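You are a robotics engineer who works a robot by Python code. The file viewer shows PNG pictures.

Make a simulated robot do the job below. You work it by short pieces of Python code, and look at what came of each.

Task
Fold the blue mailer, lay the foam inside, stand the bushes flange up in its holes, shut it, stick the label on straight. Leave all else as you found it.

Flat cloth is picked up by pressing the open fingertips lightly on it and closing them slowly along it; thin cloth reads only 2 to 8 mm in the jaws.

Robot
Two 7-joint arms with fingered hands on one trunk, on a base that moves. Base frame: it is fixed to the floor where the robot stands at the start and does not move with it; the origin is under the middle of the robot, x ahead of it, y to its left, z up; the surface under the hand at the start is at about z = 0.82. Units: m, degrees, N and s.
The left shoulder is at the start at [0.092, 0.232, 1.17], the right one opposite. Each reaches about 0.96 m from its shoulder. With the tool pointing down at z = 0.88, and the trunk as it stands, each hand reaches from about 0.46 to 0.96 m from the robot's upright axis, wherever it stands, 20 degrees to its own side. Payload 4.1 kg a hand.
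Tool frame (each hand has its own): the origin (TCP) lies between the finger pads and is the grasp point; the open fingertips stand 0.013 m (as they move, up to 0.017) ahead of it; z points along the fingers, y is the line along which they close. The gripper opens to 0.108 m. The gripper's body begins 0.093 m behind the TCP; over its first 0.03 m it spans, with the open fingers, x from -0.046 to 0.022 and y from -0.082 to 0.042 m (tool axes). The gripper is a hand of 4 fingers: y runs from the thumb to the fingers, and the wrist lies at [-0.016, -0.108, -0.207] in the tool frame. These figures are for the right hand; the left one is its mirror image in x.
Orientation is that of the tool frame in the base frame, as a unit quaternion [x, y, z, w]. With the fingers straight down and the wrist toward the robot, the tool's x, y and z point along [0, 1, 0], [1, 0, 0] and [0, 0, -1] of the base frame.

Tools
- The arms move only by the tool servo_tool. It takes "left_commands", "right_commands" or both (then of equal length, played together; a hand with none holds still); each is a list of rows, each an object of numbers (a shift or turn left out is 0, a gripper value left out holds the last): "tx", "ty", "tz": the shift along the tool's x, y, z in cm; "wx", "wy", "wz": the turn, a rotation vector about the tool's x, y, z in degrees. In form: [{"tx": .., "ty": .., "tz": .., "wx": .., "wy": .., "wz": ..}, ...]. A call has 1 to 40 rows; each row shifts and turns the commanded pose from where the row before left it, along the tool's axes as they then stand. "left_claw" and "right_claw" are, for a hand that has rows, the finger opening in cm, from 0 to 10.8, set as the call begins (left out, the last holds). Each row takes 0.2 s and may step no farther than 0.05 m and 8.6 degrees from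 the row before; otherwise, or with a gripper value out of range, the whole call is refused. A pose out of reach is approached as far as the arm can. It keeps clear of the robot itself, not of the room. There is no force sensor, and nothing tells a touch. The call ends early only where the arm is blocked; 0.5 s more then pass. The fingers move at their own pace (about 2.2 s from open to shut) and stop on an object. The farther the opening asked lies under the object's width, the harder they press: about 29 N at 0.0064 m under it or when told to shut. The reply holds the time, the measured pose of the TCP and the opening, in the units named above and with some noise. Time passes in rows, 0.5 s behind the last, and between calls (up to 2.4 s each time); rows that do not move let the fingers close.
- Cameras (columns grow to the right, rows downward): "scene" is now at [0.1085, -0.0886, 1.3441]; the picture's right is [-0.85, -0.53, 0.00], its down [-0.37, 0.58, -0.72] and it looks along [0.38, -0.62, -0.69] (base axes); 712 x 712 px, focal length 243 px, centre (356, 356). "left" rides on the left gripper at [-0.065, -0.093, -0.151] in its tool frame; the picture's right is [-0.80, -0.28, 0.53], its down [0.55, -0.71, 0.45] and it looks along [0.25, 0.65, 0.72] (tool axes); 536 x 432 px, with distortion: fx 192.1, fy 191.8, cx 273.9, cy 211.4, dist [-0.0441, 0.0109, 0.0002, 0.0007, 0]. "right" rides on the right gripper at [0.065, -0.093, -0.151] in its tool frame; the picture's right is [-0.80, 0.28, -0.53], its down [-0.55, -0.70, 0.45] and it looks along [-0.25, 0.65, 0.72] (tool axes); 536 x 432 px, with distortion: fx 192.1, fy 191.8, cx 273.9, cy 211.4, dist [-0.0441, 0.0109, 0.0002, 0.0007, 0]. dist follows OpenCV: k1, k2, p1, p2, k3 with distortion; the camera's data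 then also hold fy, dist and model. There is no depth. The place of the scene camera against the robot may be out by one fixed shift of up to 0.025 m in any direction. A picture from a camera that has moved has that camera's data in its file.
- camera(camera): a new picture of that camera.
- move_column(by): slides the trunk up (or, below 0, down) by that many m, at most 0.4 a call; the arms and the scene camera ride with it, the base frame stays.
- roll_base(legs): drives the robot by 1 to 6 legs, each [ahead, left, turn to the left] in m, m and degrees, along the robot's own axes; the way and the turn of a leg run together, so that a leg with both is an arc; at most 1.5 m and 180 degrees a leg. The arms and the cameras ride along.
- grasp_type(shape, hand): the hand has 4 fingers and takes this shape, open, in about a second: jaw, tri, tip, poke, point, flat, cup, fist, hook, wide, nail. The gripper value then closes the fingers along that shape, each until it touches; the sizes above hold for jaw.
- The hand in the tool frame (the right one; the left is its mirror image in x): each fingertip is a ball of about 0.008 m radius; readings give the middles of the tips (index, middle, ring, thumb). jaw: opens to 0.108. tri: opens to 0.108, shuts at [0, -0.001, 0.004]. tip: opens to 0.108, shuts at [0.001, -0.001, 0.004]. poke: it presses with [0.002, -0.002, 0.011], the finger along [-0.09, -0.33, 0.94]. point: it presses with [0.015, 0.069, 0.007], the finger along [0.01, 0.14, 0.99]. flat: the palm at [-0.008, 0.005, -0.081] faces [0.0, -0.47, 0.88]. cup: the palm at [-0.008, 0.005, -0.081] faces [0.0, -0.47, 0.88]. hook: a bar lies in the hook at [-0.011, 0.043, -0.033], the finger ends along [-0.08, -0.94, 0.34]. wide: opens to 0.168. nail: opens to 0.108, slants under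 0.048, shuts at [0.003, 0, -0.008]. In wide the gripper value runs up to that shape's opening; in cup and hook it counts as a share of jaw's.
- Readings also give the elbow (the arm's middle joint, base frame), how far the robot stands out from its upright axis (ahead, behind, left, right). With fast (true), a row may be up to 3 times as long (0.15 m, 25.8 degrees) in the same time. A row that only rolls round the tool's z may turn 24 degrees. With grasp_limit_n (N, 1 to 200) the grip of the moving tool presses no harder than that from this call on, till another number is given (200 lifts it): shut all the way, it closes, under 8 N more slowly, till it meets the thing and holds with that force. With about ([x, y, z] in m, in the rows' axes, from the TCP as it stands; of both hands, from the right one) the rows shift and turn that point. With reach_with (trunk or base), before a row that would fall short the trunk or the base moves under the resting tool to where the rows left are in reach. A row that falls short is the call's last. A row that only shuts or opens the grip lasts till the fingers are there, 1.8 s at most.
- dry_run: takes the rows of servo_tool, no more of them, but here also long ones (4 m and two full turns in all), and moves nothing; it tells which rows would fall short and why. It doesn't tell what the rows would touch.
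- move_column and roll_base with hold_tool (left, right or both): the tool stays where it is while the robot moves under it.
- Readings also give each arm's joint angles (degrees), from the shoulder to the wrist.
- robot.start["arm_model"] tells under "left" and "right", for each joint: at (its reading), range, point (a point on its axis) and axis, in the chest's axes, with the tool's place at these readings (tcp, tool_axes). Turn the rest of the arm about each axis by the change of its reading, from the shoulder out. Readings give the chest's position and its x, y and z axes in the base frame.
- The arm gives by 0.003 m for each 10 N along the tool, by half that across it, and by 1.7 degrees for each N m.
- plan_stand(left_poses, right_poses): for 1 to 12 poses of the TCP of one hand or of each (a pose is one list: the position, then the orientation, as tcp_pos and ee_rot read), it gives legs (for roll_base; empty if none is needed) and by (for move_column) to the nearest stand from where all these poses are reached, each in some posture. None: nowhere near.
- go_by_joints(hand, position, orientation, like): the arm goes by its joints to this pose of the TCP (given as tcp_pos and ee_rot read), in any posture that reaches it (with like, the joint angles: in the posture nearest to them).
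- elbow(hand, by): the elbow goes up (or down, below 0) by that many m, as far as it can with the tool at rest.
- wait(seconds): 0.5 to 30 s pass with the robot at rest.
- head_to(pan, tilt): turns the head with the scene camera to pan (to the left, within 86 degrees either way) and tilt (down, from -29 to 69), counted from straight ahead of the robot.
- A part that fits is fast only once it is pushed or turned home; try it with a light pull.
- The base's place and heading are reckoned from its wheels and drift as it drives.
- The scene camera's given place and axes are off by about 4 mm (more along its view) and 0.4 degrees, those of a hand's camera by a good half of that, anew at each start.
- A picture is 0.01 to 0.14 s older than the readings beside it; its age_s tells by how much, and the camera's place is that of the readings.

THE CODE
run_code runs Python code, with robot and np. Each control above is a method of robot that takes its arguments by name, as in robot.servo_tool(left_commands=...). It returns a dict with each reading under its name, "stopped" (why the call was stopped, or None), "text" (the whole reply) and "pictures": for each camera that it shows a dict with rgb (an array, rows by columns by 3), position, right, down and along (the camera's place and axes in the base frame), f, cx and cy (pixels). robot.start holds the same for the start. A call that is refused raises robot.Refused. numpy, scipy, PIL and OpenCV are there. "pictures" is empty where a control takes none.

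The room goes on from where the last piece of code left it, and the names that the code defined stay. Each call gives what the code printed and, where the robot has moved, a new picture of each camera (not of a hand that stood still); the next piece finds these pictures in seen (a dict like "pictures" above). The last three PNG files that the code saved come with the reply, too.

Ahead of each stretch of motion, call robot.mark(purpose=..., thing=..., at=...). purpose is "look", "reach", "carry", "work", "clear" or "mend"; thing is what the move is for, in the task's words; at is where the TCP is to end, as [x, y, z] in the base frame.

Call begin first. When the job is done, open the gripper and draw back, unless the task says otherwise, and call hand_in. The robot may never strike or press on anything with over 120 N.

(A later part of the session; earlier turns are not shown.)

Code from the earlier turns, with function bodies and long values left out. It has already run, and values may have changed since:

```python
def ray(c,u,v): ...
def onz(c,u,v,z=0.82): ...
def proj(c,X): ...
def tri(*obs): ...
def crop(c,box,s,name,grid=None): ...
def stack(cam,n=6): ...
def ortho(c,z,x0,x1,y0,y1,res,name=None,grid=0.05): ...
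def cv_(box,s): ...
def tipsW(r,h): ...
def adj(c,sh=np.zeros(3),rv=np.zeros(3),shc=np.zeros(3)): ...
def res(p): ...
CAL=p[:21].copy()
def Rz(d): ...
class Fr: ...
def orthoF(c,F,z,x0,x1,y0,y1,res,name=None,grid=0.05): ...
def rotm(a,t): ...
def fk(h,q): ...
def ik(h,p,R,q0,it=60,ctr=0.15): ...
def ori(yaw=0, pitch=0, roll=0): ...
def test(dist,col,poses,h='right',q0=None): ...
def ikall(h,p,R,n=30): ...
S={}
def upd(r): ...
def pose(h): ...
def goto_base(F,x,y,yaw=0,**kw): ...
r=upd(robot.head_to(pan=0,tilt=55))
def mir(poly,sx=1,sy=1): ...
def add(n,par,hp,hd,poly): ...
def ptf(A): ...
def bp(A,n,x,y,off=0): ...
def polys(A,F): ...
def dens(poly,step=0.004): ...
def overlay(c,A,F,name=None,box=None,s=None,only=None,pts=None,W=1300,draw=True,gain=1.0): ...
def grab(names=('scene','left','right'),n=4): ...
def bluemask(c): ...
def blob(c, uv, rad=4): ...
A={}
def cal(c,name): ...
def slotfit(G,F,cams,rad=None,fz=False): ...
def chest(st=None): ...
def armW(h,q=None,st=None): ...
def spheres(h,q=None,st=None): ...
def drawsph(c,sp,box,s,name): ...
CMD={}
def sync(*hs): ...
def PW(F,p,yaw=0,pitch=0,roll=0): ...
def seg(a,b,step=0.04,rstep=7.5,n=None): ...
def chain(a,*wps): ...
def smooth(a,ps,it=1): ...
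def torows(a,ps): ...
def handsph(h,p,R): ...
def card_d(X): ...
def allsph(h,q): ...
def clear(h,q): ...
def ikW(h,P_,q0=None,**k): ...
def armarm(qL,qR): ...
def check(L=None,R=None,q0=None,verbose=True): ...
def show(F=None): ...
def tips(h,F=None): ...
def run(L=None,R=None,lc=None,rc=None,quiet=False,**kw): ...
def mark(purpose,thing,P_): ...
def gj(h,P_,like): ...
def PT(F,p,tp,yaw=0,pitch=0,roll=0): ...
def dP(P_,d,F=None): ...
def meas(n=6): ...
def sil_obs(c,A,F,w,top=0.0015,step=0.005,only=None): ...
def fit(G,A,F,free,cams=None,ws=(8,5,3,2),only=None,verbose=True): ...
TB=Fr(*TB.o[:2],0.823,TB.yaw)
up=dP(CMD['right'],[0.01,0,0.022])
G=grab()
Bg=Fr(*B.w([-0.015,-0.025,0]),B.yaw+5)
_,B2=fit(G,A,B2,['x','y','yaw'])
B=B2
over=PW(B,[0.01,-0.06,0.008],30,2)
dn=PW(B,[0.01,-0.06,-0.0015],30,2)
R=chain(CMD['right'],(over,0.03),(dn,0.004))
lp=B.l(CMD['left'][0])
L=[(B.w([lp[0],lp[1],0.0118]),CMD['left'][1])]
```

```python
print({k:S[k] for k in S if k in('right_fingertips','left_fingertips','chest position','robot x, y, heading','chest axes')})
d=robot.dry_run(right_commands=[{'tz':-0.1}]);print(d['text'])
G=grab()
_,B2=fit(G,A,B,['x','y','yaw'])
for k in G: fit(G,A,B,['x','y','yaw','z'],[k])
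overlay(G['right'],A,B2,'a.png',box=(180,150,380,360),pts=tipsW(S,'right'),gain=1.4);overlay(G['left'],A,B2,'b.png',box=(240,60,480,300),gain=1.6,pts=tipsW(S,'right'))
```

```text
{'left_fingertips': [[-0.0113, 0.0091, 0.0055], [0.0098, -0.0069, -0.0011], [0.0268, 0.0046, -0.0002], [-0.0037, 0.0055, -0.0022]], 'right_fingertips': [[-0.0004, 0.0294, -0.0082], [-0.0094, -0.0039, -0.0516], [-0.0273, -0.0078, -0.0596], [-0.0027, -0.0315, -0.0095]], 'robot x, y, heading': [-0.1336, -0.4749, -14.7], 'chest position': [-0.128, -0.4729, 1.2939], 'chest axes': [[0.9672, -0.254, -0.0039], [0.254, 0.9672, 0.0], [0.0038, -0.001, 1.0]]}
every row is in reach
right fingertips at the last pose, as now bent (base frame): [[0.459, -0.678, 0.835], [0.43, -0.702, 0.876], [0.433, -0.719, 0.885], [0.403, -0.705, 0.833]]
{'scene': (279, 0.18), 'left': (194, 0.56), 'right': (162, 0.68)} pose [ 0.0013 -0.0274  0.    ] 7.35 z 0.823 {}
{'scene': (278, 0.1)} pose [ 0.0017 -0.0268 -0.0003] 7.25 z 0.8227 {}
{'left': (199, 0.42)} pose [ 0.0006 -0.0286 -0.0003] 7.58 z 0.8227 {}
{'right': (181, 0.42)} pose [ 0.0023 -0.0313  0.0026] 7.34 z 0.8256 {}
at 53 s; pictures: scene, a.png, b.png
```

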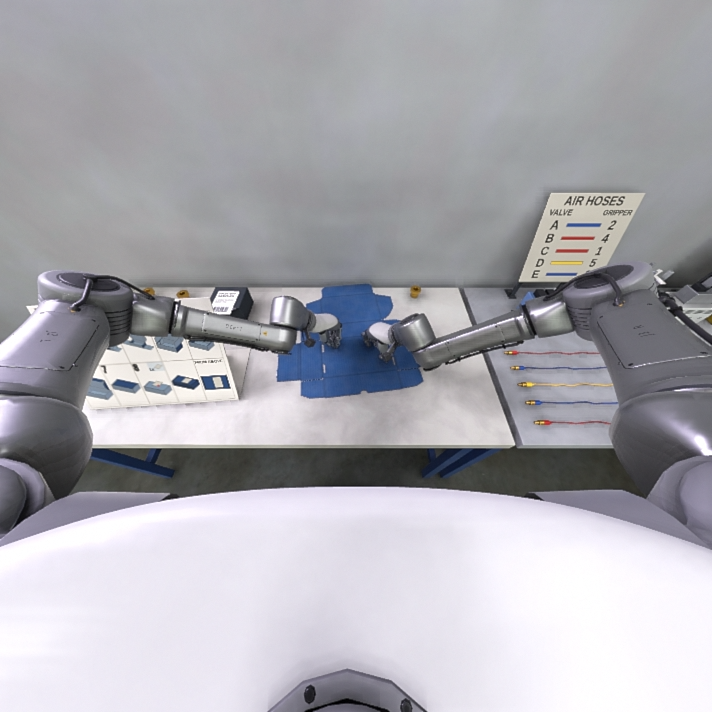

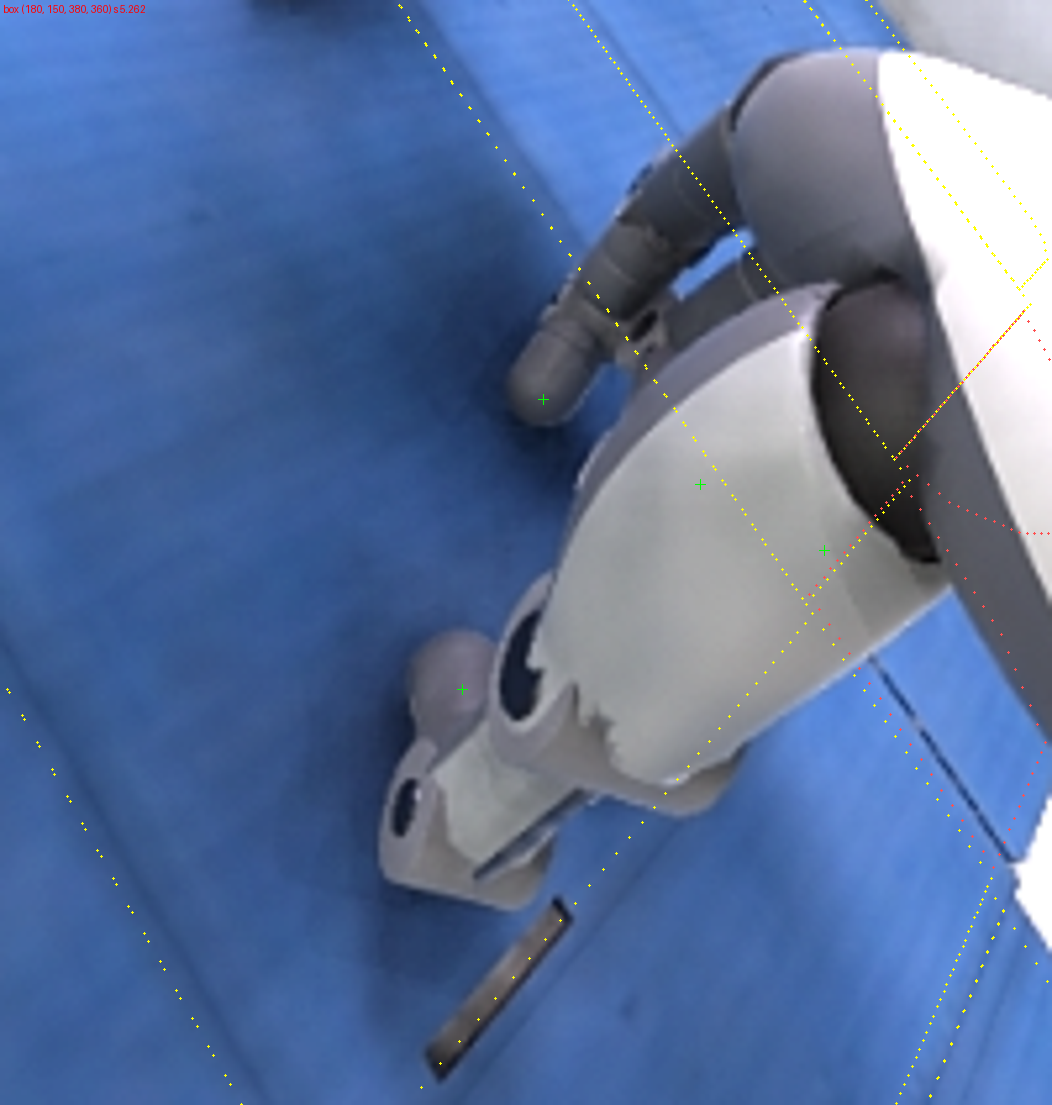

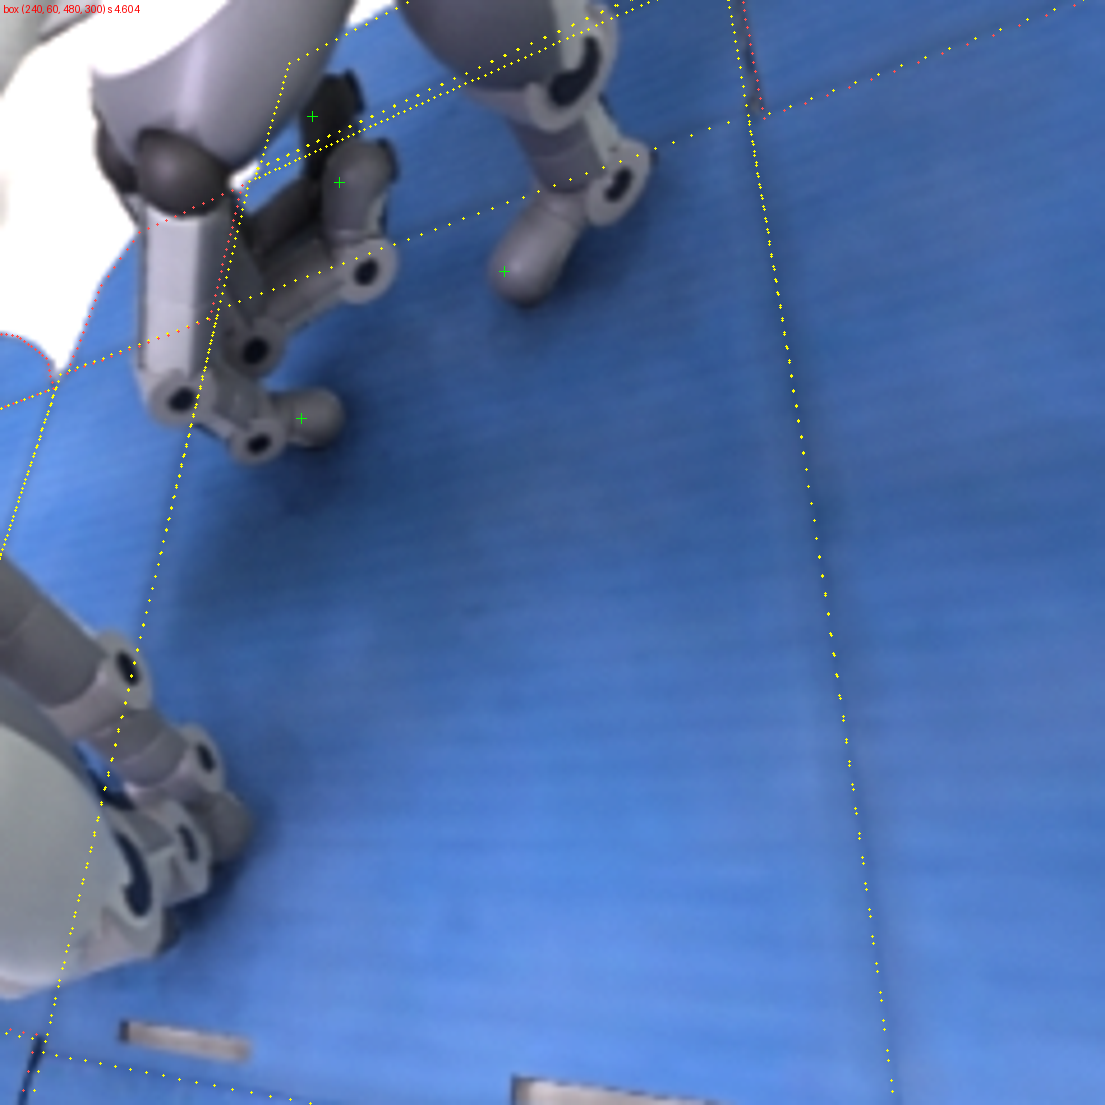

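```python
import re,ast
def cmd_true(h,n=5):
    p,R=pose(h);ft=np.array(S[h+'_fingertips']);o=[]
    for i in range(n):
        dw=np.ones(3)*(i+0.5)/n*0.001;t=R.T@dw*100
        txt=robot.dry_run(**{h+'_commands':[dict(tx=t[0],ty=t[1],tz=t[2])]})['text']
        m=re.search(r'\(base frame\): (\[\[.*\]\])',txt);W=np.array(ast.literal_eval(m.group(1)))-dw;o.append(W)
    W=np.mean(o,0);return (W-ft@R.T).mean(0)
for h in('left','right'):
    ct=cmd_true(h);print(h,'true',B.l(ct),'mine',B.l(CMD[h][0]),'meas',B.l(pose(h)[0]))
```

```text
left true [0.0438 0.0834 0.011 ] mine [0.0483 0.0809 0.0118] meas [0.0451 0.0818 0.0144]
right true [ 0.005  -0.0585  0.0011] mine [ 0.01   -0.06   -0.0015] meas [ 0.0057 -0.0593  0.0018]
at 53 s; pictures: scene
```

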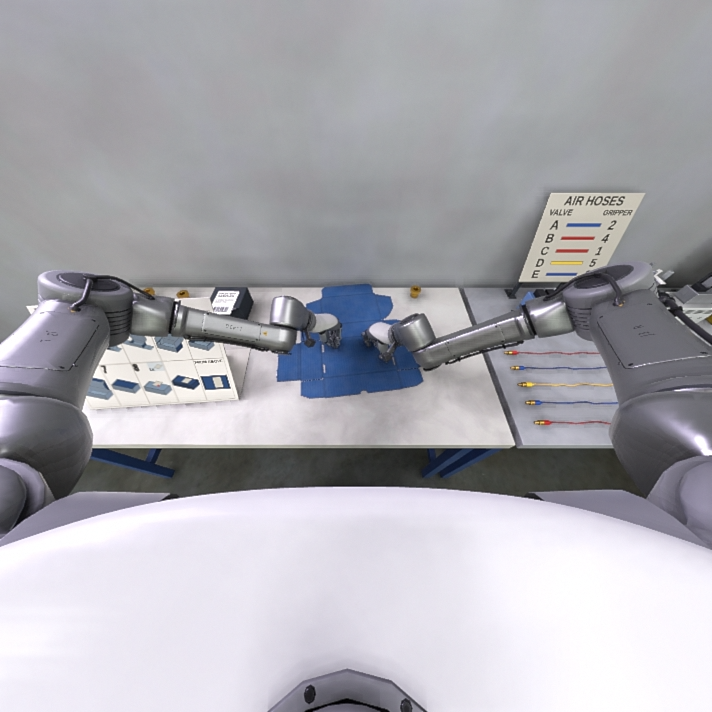

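```python
def resync(*hs):
    for h in hs or('left','right'): CMD[h]=(cmd_true(h),pose(h)[1])
resync();B=B2
def carry(P_,F0,F1): return F1.w(F0.l(P_[0])),F1.R@F0.R.T@P_[1]
l0=dP(CMD['left'],[0,0,0.0013]);r0=dP(CMD['right'],[0,0,-0.0025])
Bn=Fr(*TB.w([-0.05,-0.06,0]),TB.yaw)
L=[l0,l0]+seg(l0,carry(l0,B,Bn),n=7);R=[r0,r0]+seg(r0,carry(r0,B,Bn),n=7)
check(L,R)
mark('carry','blue mailer',R[-1])
run(L,R)
G=grab()
_,B2=fit(G,A,Bn,['x','y','yaw'],ws=(14,8,5,3,2))
overlay(G['scene'],A,B2,'c.png')
```

```text
left n 9 err 0.000 margin 40 card 0.063 wall 0.262 table 0.061 q [ 62.  44. -96. 104.  34. -30.  45.]
right n 9 err 0.000 margin 31 card 0.374 wall 0.283 table 0.049 q [ 54.  50. -99. 113.   5. -46.  84.]
arm-arm 0.037 at 4
left jaw gap 0.0 tcp [-0.002   0.0492  0.0149] err mm [-0.6 -1.4  2.6] rot [0.2 0.1 0.1] q [66, 44, -102, 104, 31, -27, 51] card 0.080
right nail gap 0.0456 tcp [-0.055  -0.0845  0.0017] err mm [2.9 0.8 3.1] rot [-0.  -0.4 -0.2] q [63, 50, -110, 112, 1, -44, 96] card 0.397
{'scene': (68, 1.12), 'left': (20, 0.87), 'right': (86, 1.31)} pose [-0.0339 -0.0334  0.    ] -2.59 z 0.823 {}
at 55 s; pictures: scene, right, left, c.png
```

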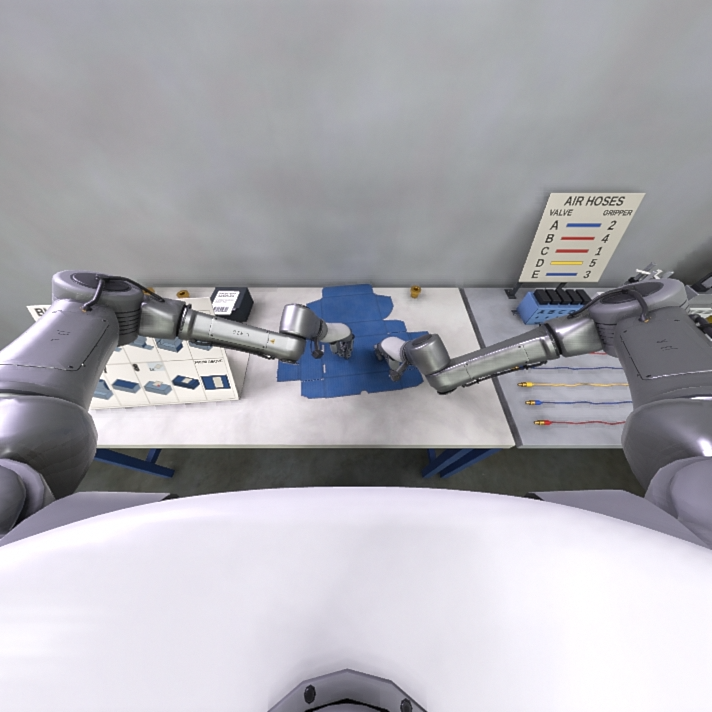

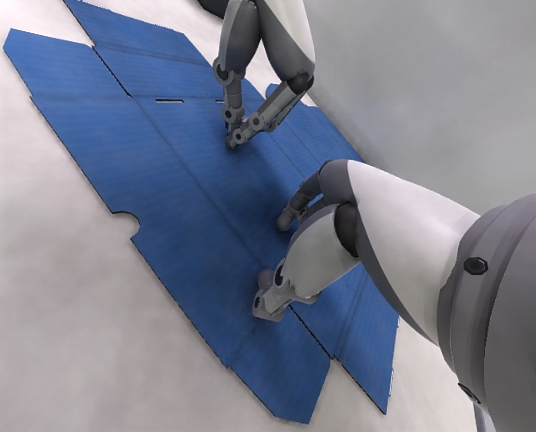

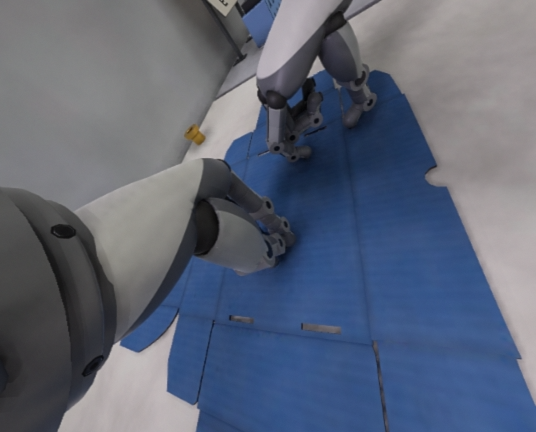

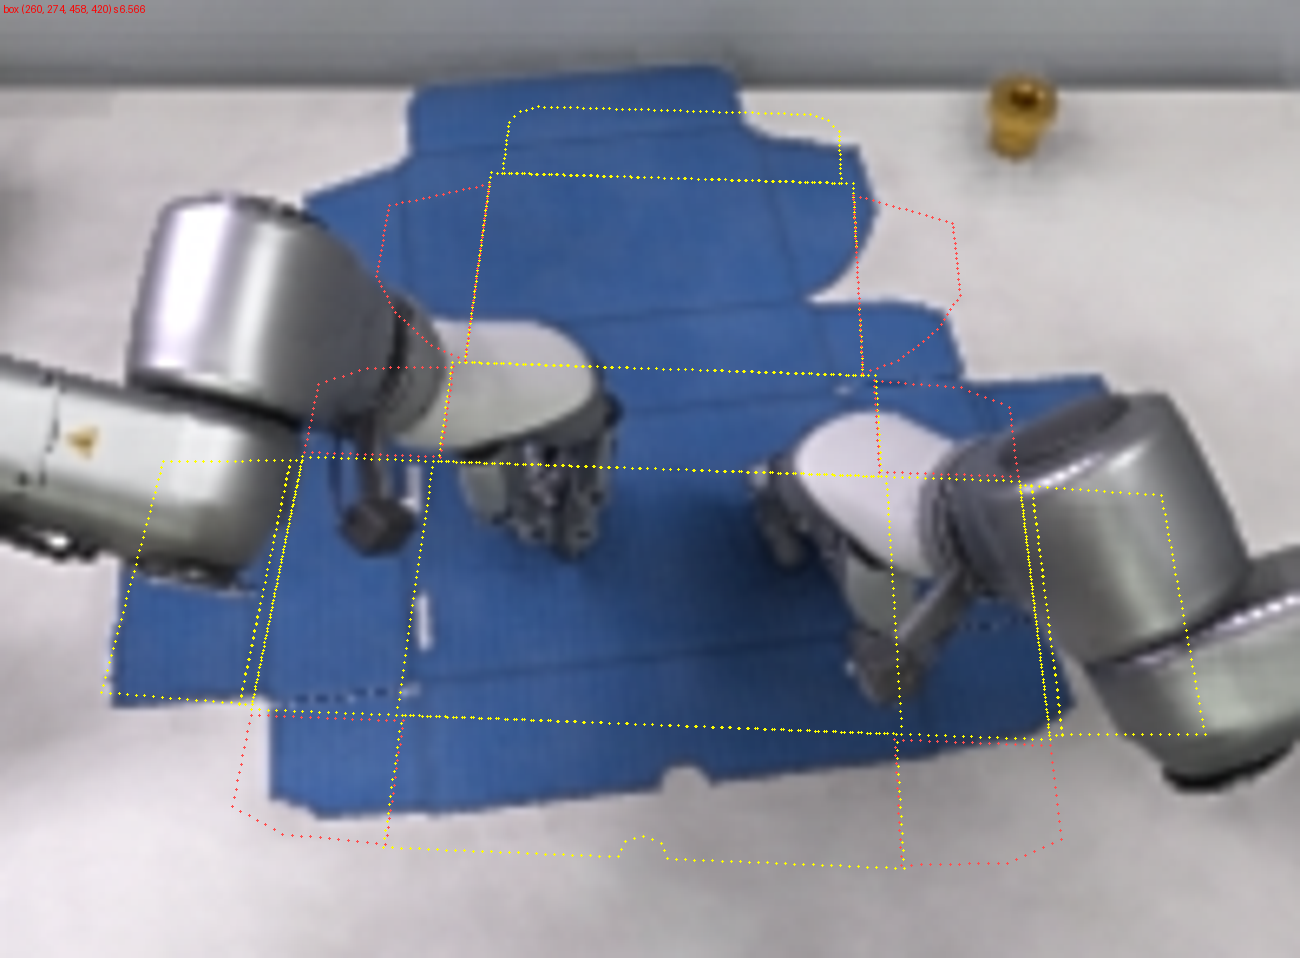

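```python
_,B=fit(G,A,B,['x','y','yaw'])
hov=PW(B,[0.025,0.03,0.028],-68,1.2);dn=PW(B,[0.025,0.03,0.012],-68,1.2)
L=chain(CMD['left'],(dP(CMD['left'],[0,0,0.014]),0.02))+seg(dP(CMD['left'],[0,0,0.014]),hov,n=9)
rp=PW(TB,[-0.12,-0.16,0.05],10,15)
R=[dP(CMD['right'],[0,0,0.016])]+seg(dP(CMD['right'],[0,0,0.016]),rp,n=5)
check(L+seg(hov,dn,n=3),R)
mark('reach','blue mailer',dn)
run(L[:1],R[:1],quiet=True)
run(L[1:]+seg(hov,dn,n=3),R[1:],lc=10.8)
print(tips('left'))
```

```text
{'scene': (279, 0.34), 'left': (173, 0.5), 'right': (258, 0.55)} pose [-0.     -0.0287  0.    ] 7.31 z 0.823 {}
left n 13 err 0.000 margin 39 card 0.074 wall 0.282 table 0.061 q [ 64.  40. -96.  98.  43. -26.  36.]
right n 6 err 0.000 margin 14 card 0.398 wall 0.340 table 0.065 q [ 41.  55. -97. 130. -20. -76. 103.]
arm-arm 0.039 at 0
left jaw gap 0.1052 tcp [0.0249 0.0282 0.0117] err mm [-0.1 -1.8 -0.3] rot [ 0.5 -0.1  0.1] q [70, 40, -104, 97, 38, -21, 46] card 0.075
right nail gap 0.0471 tcp [-0.1357 -0.1158  0.049 ] err mm [ 0.  -0.8 -1. ] rot [-0.1 -0.  -0.1] q [48, 55, -106, 130, -20, -77, 110] card 0.445
[[ 0.0388 -0.0275  0.0074]
 [ 0.057  -0.0256  0.0078]
 [ 0.0736 -0.019   0.0122]
 [ 0.0078  0.0883  0.0089]]
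at 59 s; pictures: scene, right, left
```

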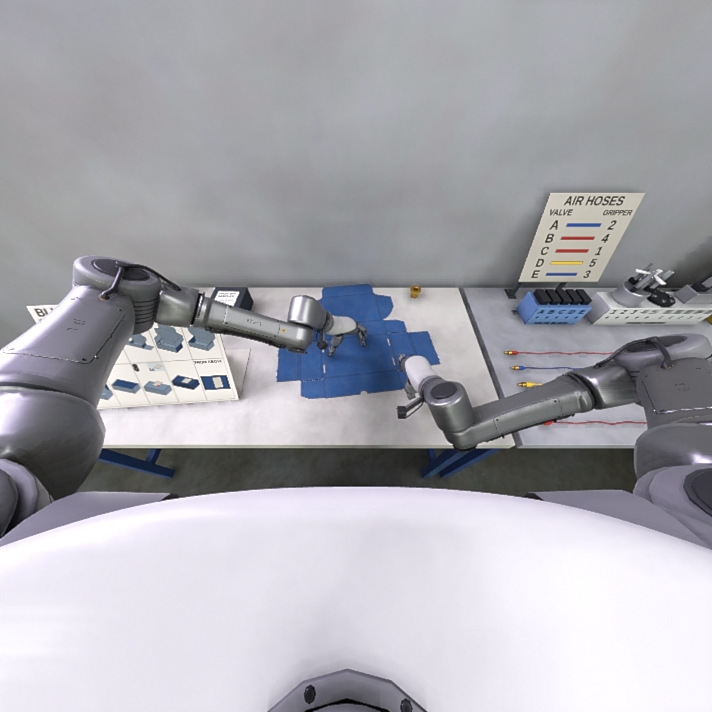

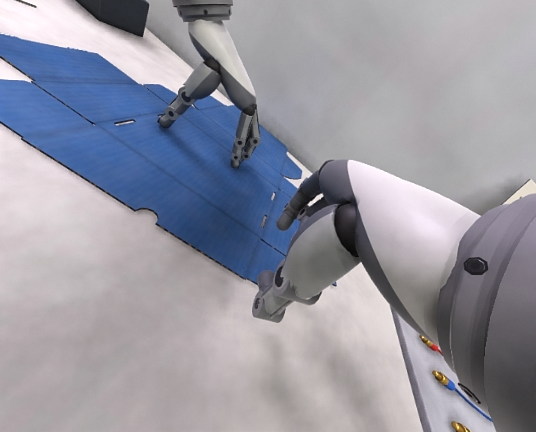

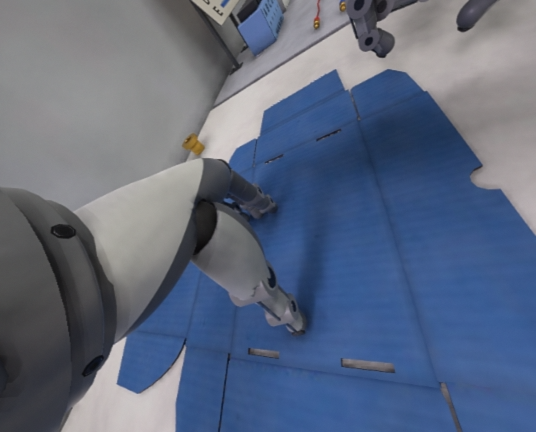

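```python
l0=PW(B,[0.025,0.03,0.009],-68,2.2)
Bn=Fr(*TB.w([-0.04,-0.06,0]),TB.yaw)
L=[l0,l0]+seg(l0,carry(l0,B,Bn),n=6)
mark('carry','blue mailer',L[-1])
run(L)
print(tips('left'),S['left_fingertips'])
G=grab()
_,B2=fit(G,A,Bn,['x','y','yaw'],ws=(14,8,5,3,2))
overlay(G['scene'],A,B2,'c.png')
```

```text
left jaw gap 0.1032 tcp [-0.0148  0.      0.0111] err mm [ 0.2 -0.6  2.1] rot [ 0.6  0.1 -0.1] q [69, 38, -105, 100, 36, -21, 43] card 0.084
right nail gap 0.0471 tcp [-0.136  -0.1158  0.0491] err mm [-0.3 -0.8 -0.9] rot [-0.1 -0.  -0.1] q [48, 55, -106, 130, -20, -77, 110] card 0.445
[[-0.0075 -0.0616  0.0088]
 [ 0.0112 -0.0573  0.0081]
 [ 0.0277 -0.0529  0.0127]
 [-0.0243  0.0618  0.0074]] [[-0.0087, 0.0613, 0.004], [0.0105, 0.0619, 0.0048], [0.0276, 0.062, 0.0002], [0.0066, -0.0622, 0.002]]
{'scene': (273, 0.31), 'left': (53, 0.52), 'right': (169, 0.31)} pose [-0.0054 -0.0334  0.    ] 7.06 z 0.823 {}
at 61 s; pictures: scene, left, c.png
```

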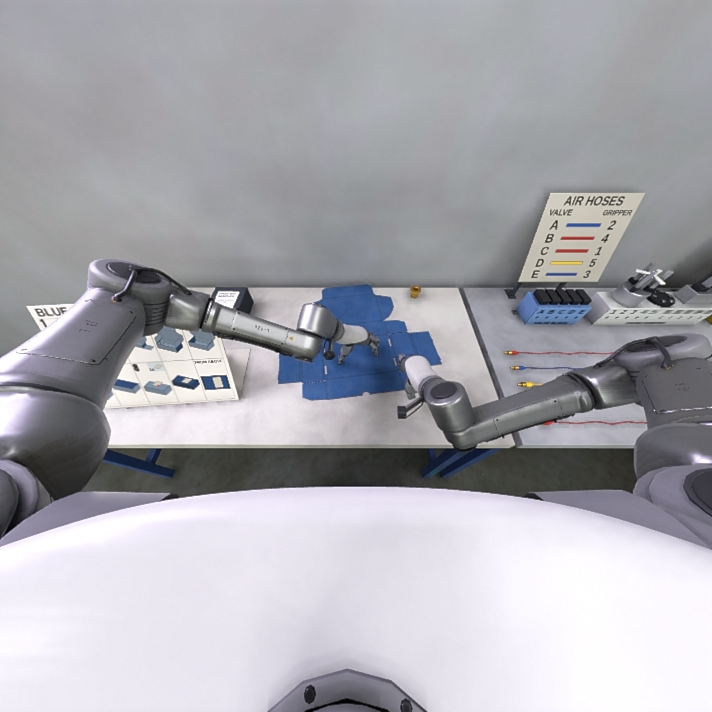

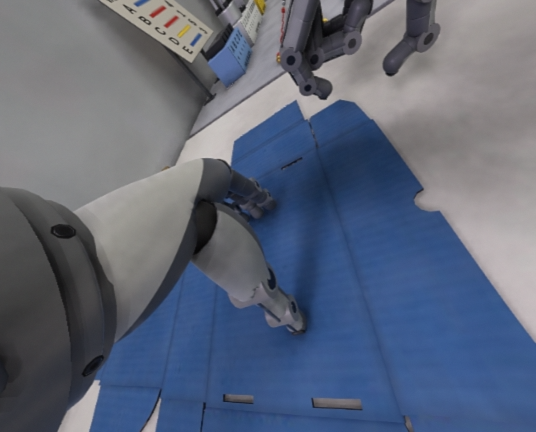

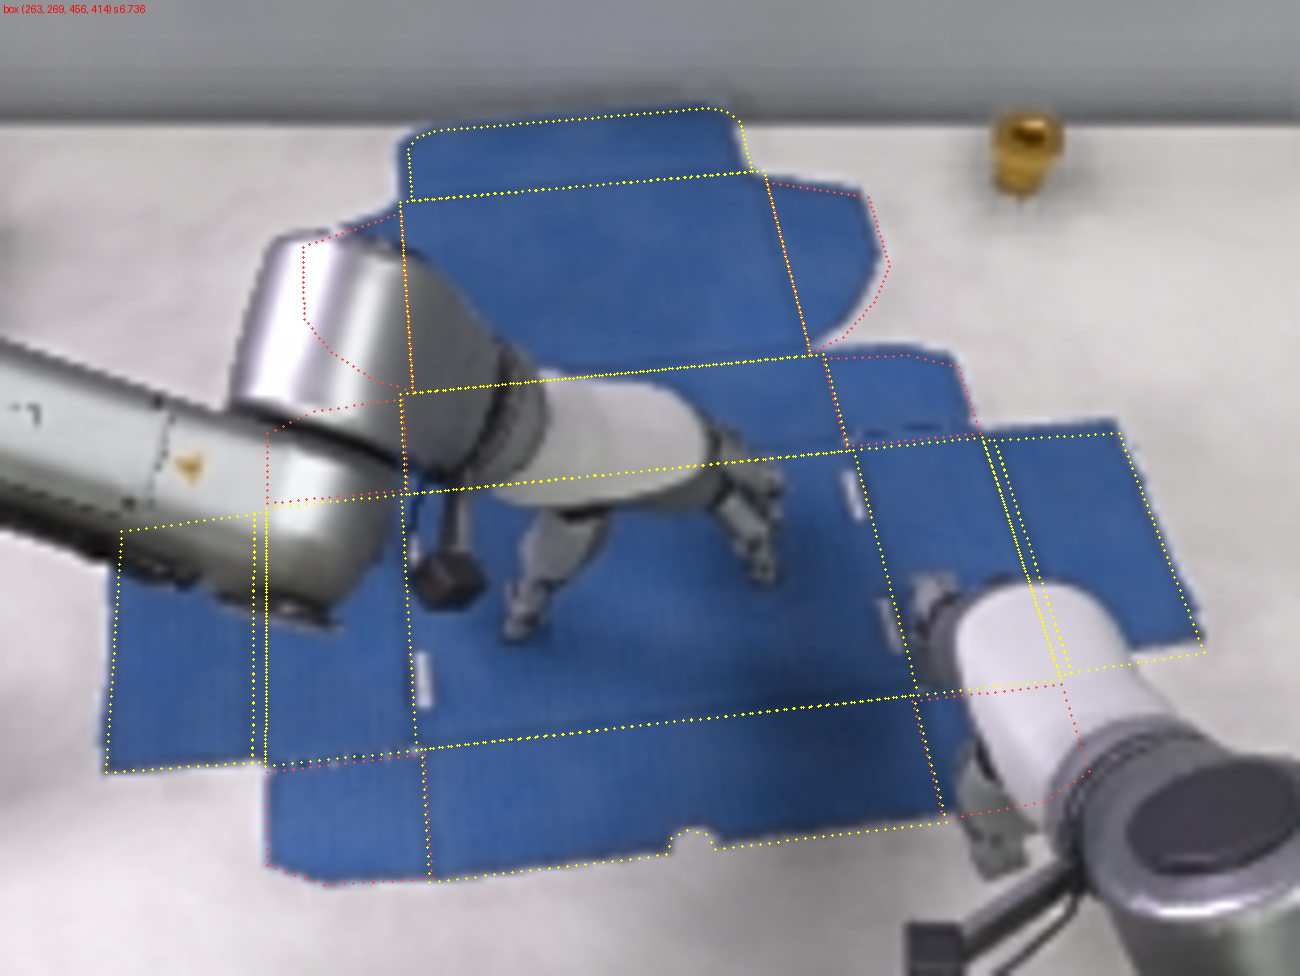

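```python
G=grab(n=10)
_,B2=fit(G,A,Fr(*B.w([-.004,-.003,0]),B.yaw),['x','y','yaw'],ws=(5,3,2));B=B2
overlay(G['left'],A,B,'a.png',box=(270,10,450,115),pts=tipsW(S,'right'),draw=False,gain=1.7,W=1500)
overlay(G['right'],A,B,'b.png',box=(165,110,290,200),pts=tipsW(S,'left'),draw=False,gain=1.4,W=1500)
print(S['right_fingertips'])
```

```text
{'scene': (290, 0.15), 'left': (147, 0.47), 'right': (199, 0.59)} pose [-0.0031 -0.0328  0.    ] 8.18 z 0.823 {}
[[-0.0004, 0.0294, -0.0082], [-0.0094, -0.0039, -0.0516], [-0.0273, -0.0078, -0.0596], [-0.0016, -0.032, -0.009]]
at 61 s; pictures: a.png, b.png
```

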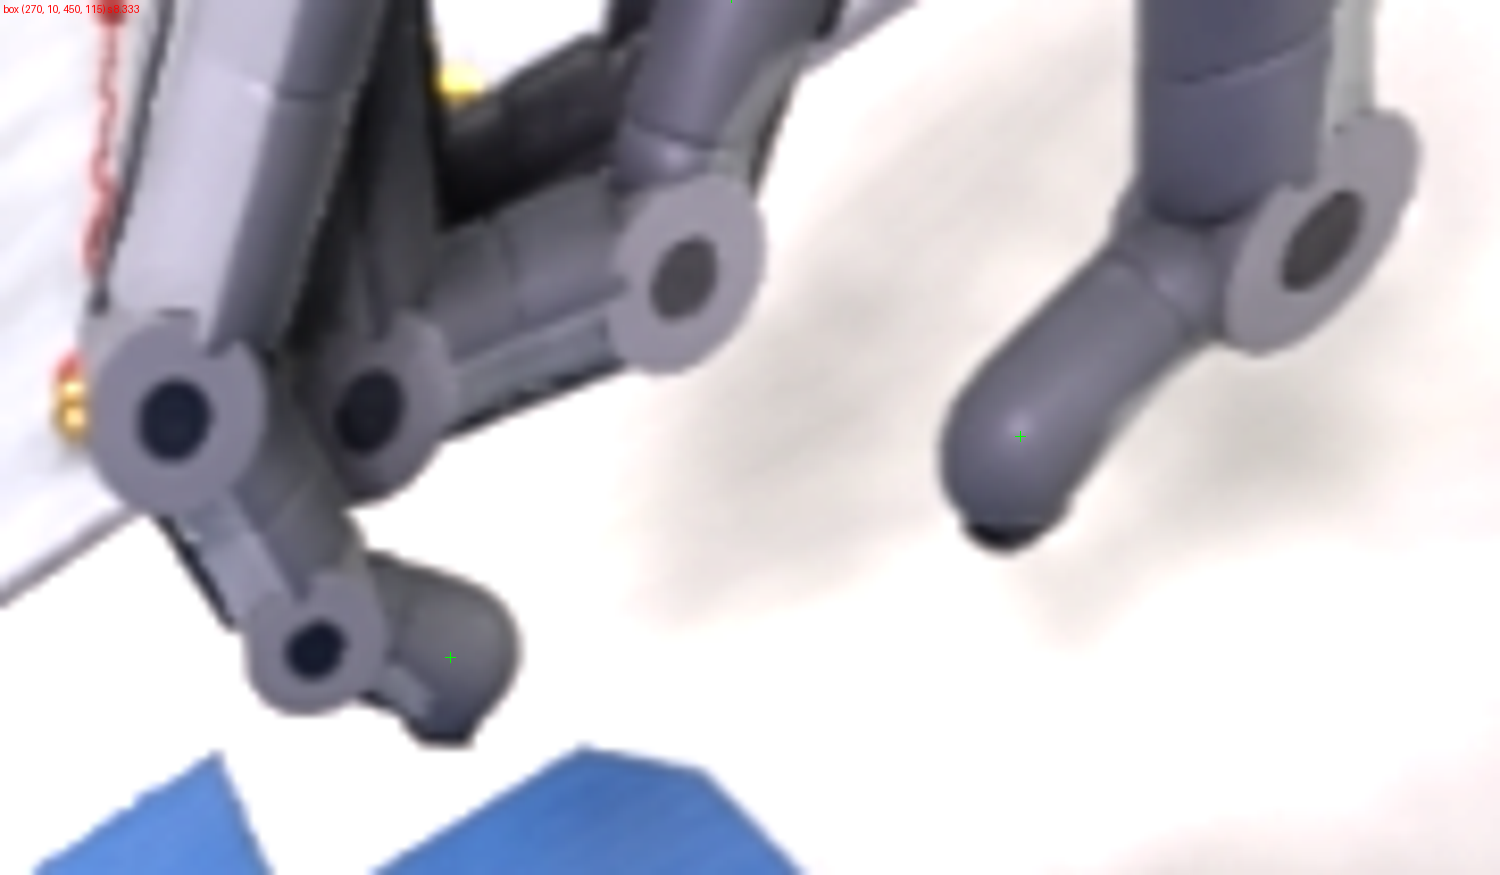

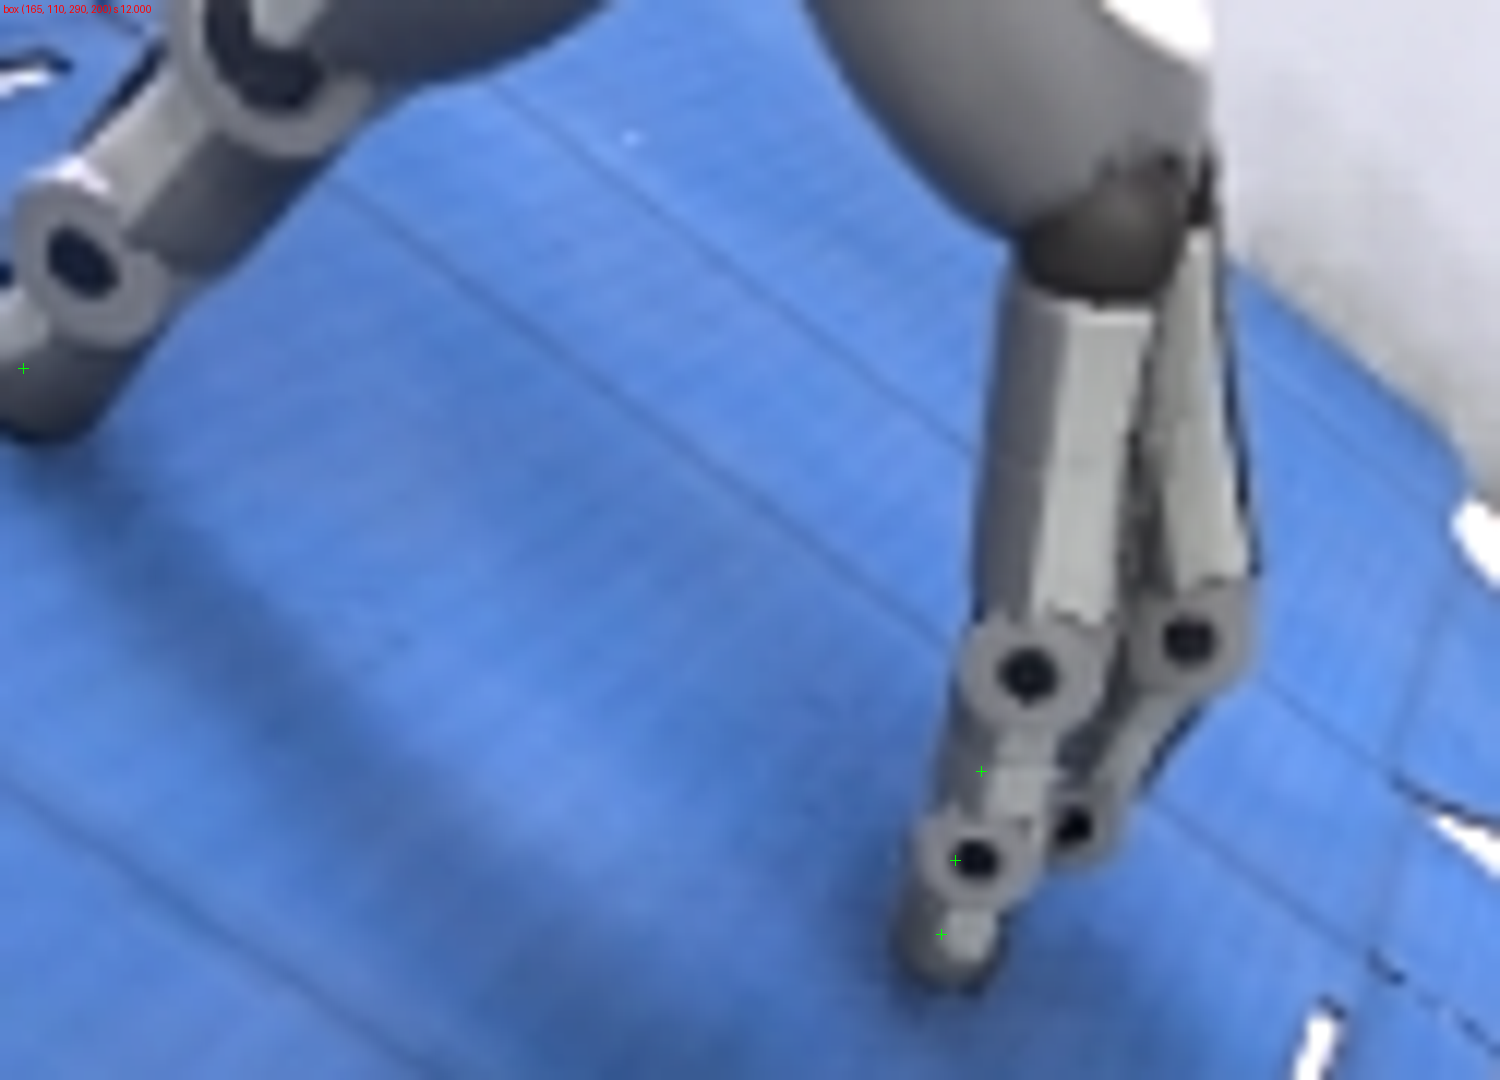

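```python
IXLo=np.array([-0.0082,0.0616,0.0042]);IXRo=np.array([0.0009,0.0584,0.0036])
for yaw in(-25,-10,0,10):
    tl=PT(B,[0.088,0.199,0.0048],IXLo,yaw,-4);tr=PT(B,[0.088,-0.199,0.0048],IXRo,20,-4)
    L=chain(CMD['left'],dP(CMD['left'],[0,0,0.025]),dP(tl,[0,0,0.025]),tl);R=chain(CMD['right'],dP(tr,[0,0,0.025]),tr)
    print(yaw,TB.l(tl[0]));check(L,R)
    d=robot.dry_run(left_commands=torows(CMD['left'],L));print(d['text'][:300])
```

```text
-25 [-0.0005  0.2022  0.0133]
left n 9 err 0.000 margin 30 card 0.036 wall 0.286 table 0.060 q [ 48.  59. -84. 111.  24. -48.  72.]
right n 7 err 0.000 margin 17 card 0.452 wall 0.224 table 0.060 q [  68.   57. -108.   97.   30.  -25.   72.]
arm-arm 0.070 at 0
every row is in reach
left fingertips at the last pose, as now bent (base frame): [[0.538, -0.447, 0.829], [0.549, -0.432, 0.829], [0.559, -0.416, 0.833], [0.443, -0.37, 0.84]]
-10 [-0.0052  0.1868  0.0133]
left n 11 err 0.000 margin 28 card 0.069 wall 0.292 table 0.060 q [ 44.  54. -80. 113.  20. -63.  85.]
right n 7 err 0.000 margin 17 card 0.452 wall 0.224 table 0.060 q [  68.   57. -108.   97.   30.  -25.   72.]
arm-arm 0.070 at 0
every row is in reach
left fingertips at the last pose, as now bent (base frame): [[0.538, -0.447, 0.829], [0.545, -0.429, 0.829], [0.55, -0.412, 0.833], [0.426, -0.397, 0.84]]
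0 [-0.006   0.1761  0.0133]
left n 13 err 0.000 margin 28 card 0.091 wall 0.295 table 0.060 q [ 43.  51. -77. 113.  19. -73.  92.]
right n 7 err 0.000 margin 17 card 0.452 wall 0.224 table 0.060 q [  68.   57. -108.   97.   30.  -25.   72.]
arm-arm 0.070 at 0
every row is in reach
left fingertips at the last pose, as now bent (base frame): [[0.538, -0.448, 0.829], [0.542, -0.429, 0.829], [0.544, -0.411, 0.833], [0.419, -0.418, 0.84]]
10 [-0.0049  0.1654  0.0133]
left n 14 err 0.000 margin 29 card 0.091 wall 0.296 table 0.060 q [ 42.  46. -75. 112.  19. -81.  99.]
right n 7 err 0.000 margin 17 card 0.452 wall 0.224 table 0.060 q [  68.   57. -108.   97.   30.  -25.   72.]
arm-arm 0.070 at 0
every row is in reach
left fingertips at the last pose, as now bent (base frame): [[0.539, -0.448, 0.829], [0.539, -0.429, 0.829], [0.538, -0.411, 0.833], [0.416, -0.439, 0.84]]
at 61 s; pictures: scene
```

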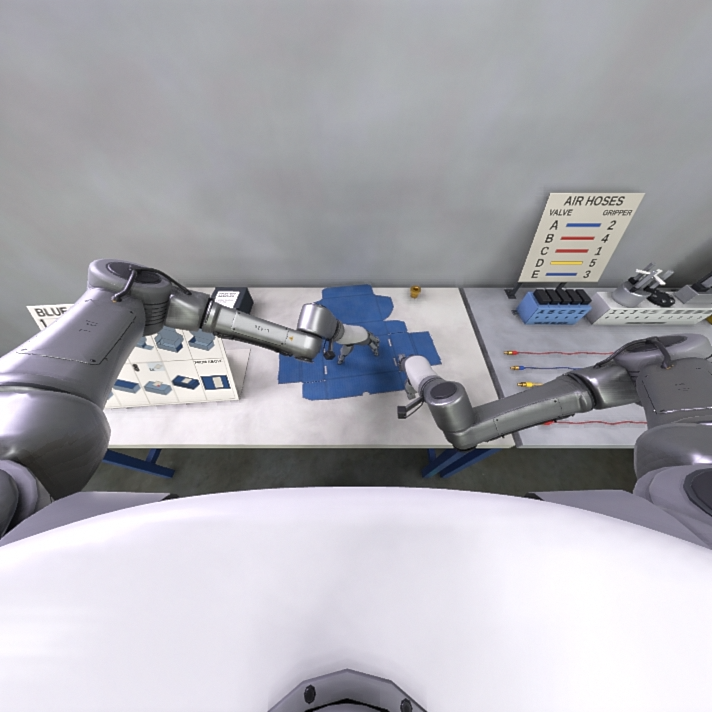

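```python
tl=PT(B,[0.087,0.200,0.0052],IXLo,-3,-4);tr=PT(B,[0.087,-0.200,0.0052],IXRo,15,-4)
L=smooth(CMD['left'],chain(CMD['left'],dP(CMD['left'],[0,0.005,0.022]),dP(tl,[0,0,0.022])))+seg(dP(tl,[0,0,0.022]),tl,n=3)
R=seg(CMD['right'],dP(tr,[0,0,0.022]),n=len(L)-3)+seg(dP(tr,[0,0,0.022]),tr,n=3)
check(L,R)
mark('reach','blue mailer',tl)
run(L,R,rc=10.8)
print(tips('left'),tips('right'))
G=grab()
_,B2=fit(G,A,B,['x','y','yaw'],ws=(5,3,2))
overlay(G['left'],A,B2,'a.png',box=(200,120,400,320),gain=1.5,W=900);overlay(G['right'],A,B2,'b.png',box=(170,120,370,320),gain=1.2,W=900)
```

```text
left n 14 err 0.000 margin 28 card 0.084 wall 0.295 table 0.060 q [ 43.  52. -77. 113.  19. -70.  89.]
right n 14 err 0.000 margin 15 card 0.447 wall 0.226 table 0.060 q [ 61.  57. -97. 100.  32. -34.  68.]
arm-arm 0.083 at 0
left jaw gap 0.1032 tcp [0.0266 0.2113 0.0143] err mm [ 0.3 -0.1  0.6] rot [0.1 0.2 0.3] q [48, 54, -85, 113, 20, -67, 95] card 0.085
right nail gap 0.1058 tcp [ 0.0323 -0.2157  0.0138] err mm [1.1 0.2 0.9] rot [-0.3 -0.1 -0.1] q [71, 56, -113, 98, 22, -26, 86] card 0.508
[[ 0.0869  0.1991  0.0059]
 [ 0.0885  0.2183  0.0051]
 [ 0.0899  0.2353  0.0098]
 [-0.0351  0.2215  0.0167]] [[ 0.0902 -0.1997  0.0071]
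 [ 0.0343 -0.2249  0.0656]
 [ 0.0357 -0.243   0.0738]
 [-0.0244 -0.2373  0.016 ]]
{'scene': (361, 0.38), 'left': (168, 0.54), 'right': (185, 0.9)} pose [-0.0019 -0.0336  0.    ] 8.0 z 0.823 {}
at 65 s; pictures: scene, right, left, a.png, b.png
```

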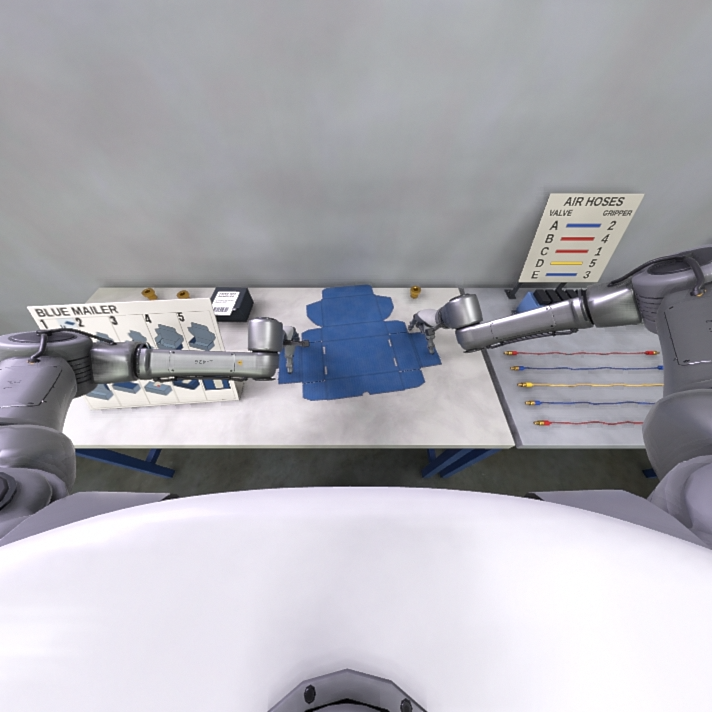

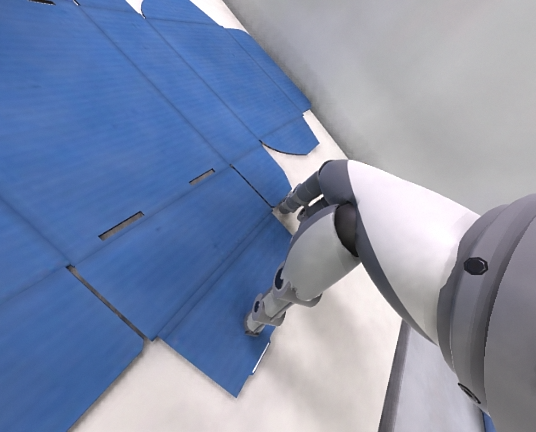

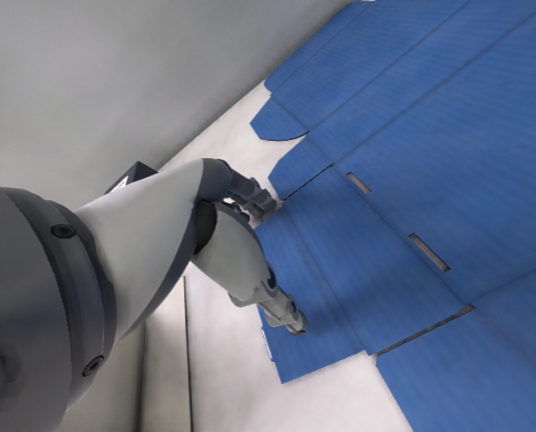

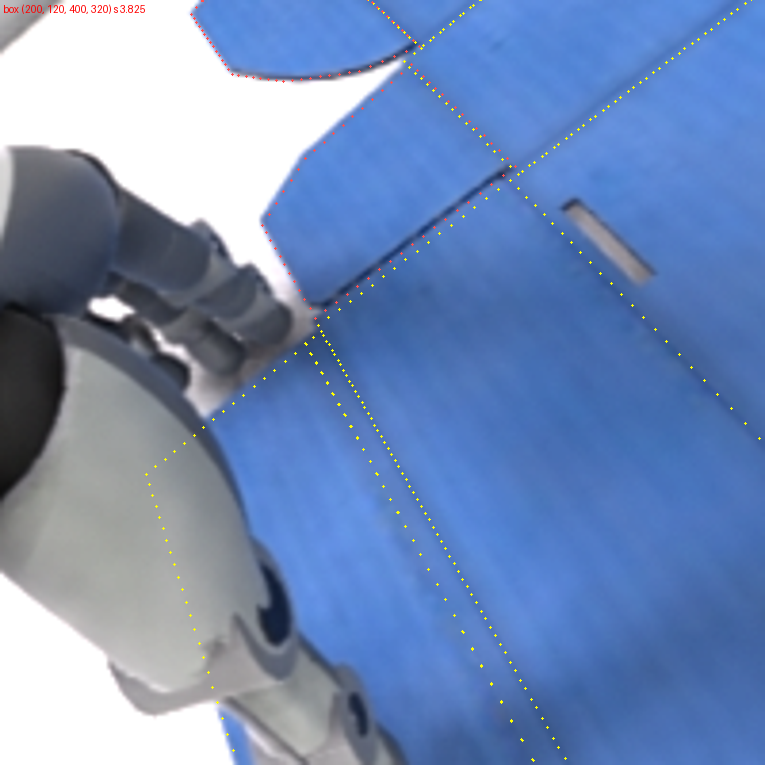

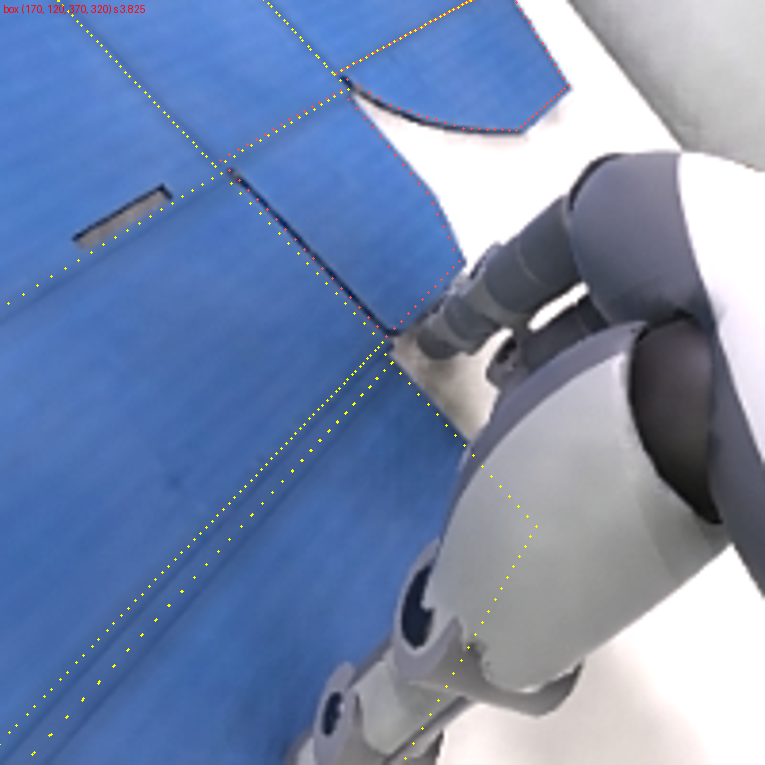

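```python
print(S['right_fingertips'])
B=B2
l0=dP(CMD['left'],[0,0,-0.0003]);r0=dP(CMD['right'],[-0.002,0,-0.0018])
Bn=Fr(*TB.w([-0.04,-0.05,0]),TB.yaw)
L=[l0]+seg(l0,dP(carry(l0,B,Bn),[-0.008,-0.002,0],TB),n=6);R=[r0]+seg(r0,dP(carry(r0,B,Bn),[-0.008,0,0],TB),n=6)
check(L,R)
mark('carry','blue mailer',L[-1])
run(L,R)
G=grab()
_,B2=fit(G,A,Bn,['x','y','yaw'],ws=(14,8,5,3,2))
print(tips('left',B2),tips('right',B2))
overlay(G['scene'],A,B2,'c.png')
```

```text
[[0.0003, 0.0603, 0.0028], [-0.0094, -0.0039, -0.0516], [-0.0273, -0.0078, -0.0596], [-0.0061, -0.0604, 0.0018]]
left n 7 err 0.000 margin 29 card 0.085 wall 0.296 table 0.059 q [ 46.  53. -83. 115.  18. -66.  88.]
right n 7 err 0.000 margin 31 card 0.508 wall 0.229 table 0.058 q [  56.   64. -100.  113.   16.  -42.   87.]
arm-arm 0.268 at 4
left jaw gap 0.1037 tcp [0.0061 0.195  0.015 ] err mm [ 0.3 -0.1  1.6] rot [-0.1  0.6  0. ] q [50, 54, -88, 116, 18, -65, 92] card 0.099
right nail gap 0.1058 tcp [-0.0487 -0.2272  0.0123] err mm [ 0.7 -0.6  1.2] rot [-0.6  0.2 -0.2] q [64, 64, -111, 112, 10, -38, 97] card 0.519
{'scene': (324, 0.39), 'left': (169, 0.61), 'right': (196, 0.7)} pose [-0.031 -0.042  0.   ] 1.39 z 0.823 {}
[[ 0.0725  0.1891  0.0083]
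 [ 0.075   0.2081  0.0061]
 [ 0.0767  0.225   0.0109]
 [-0.0486  0.2133  0.0173]] [[ 0.067  -0.208   0.0057]
 [ 0.0086 -0.2331  0.064 ]
 [ 0.0096 -0.2513  0.0722]
 [-0.0501 -0.2441  0.0141]]
at 66 s; pictures: scene, right, left, c.png
```

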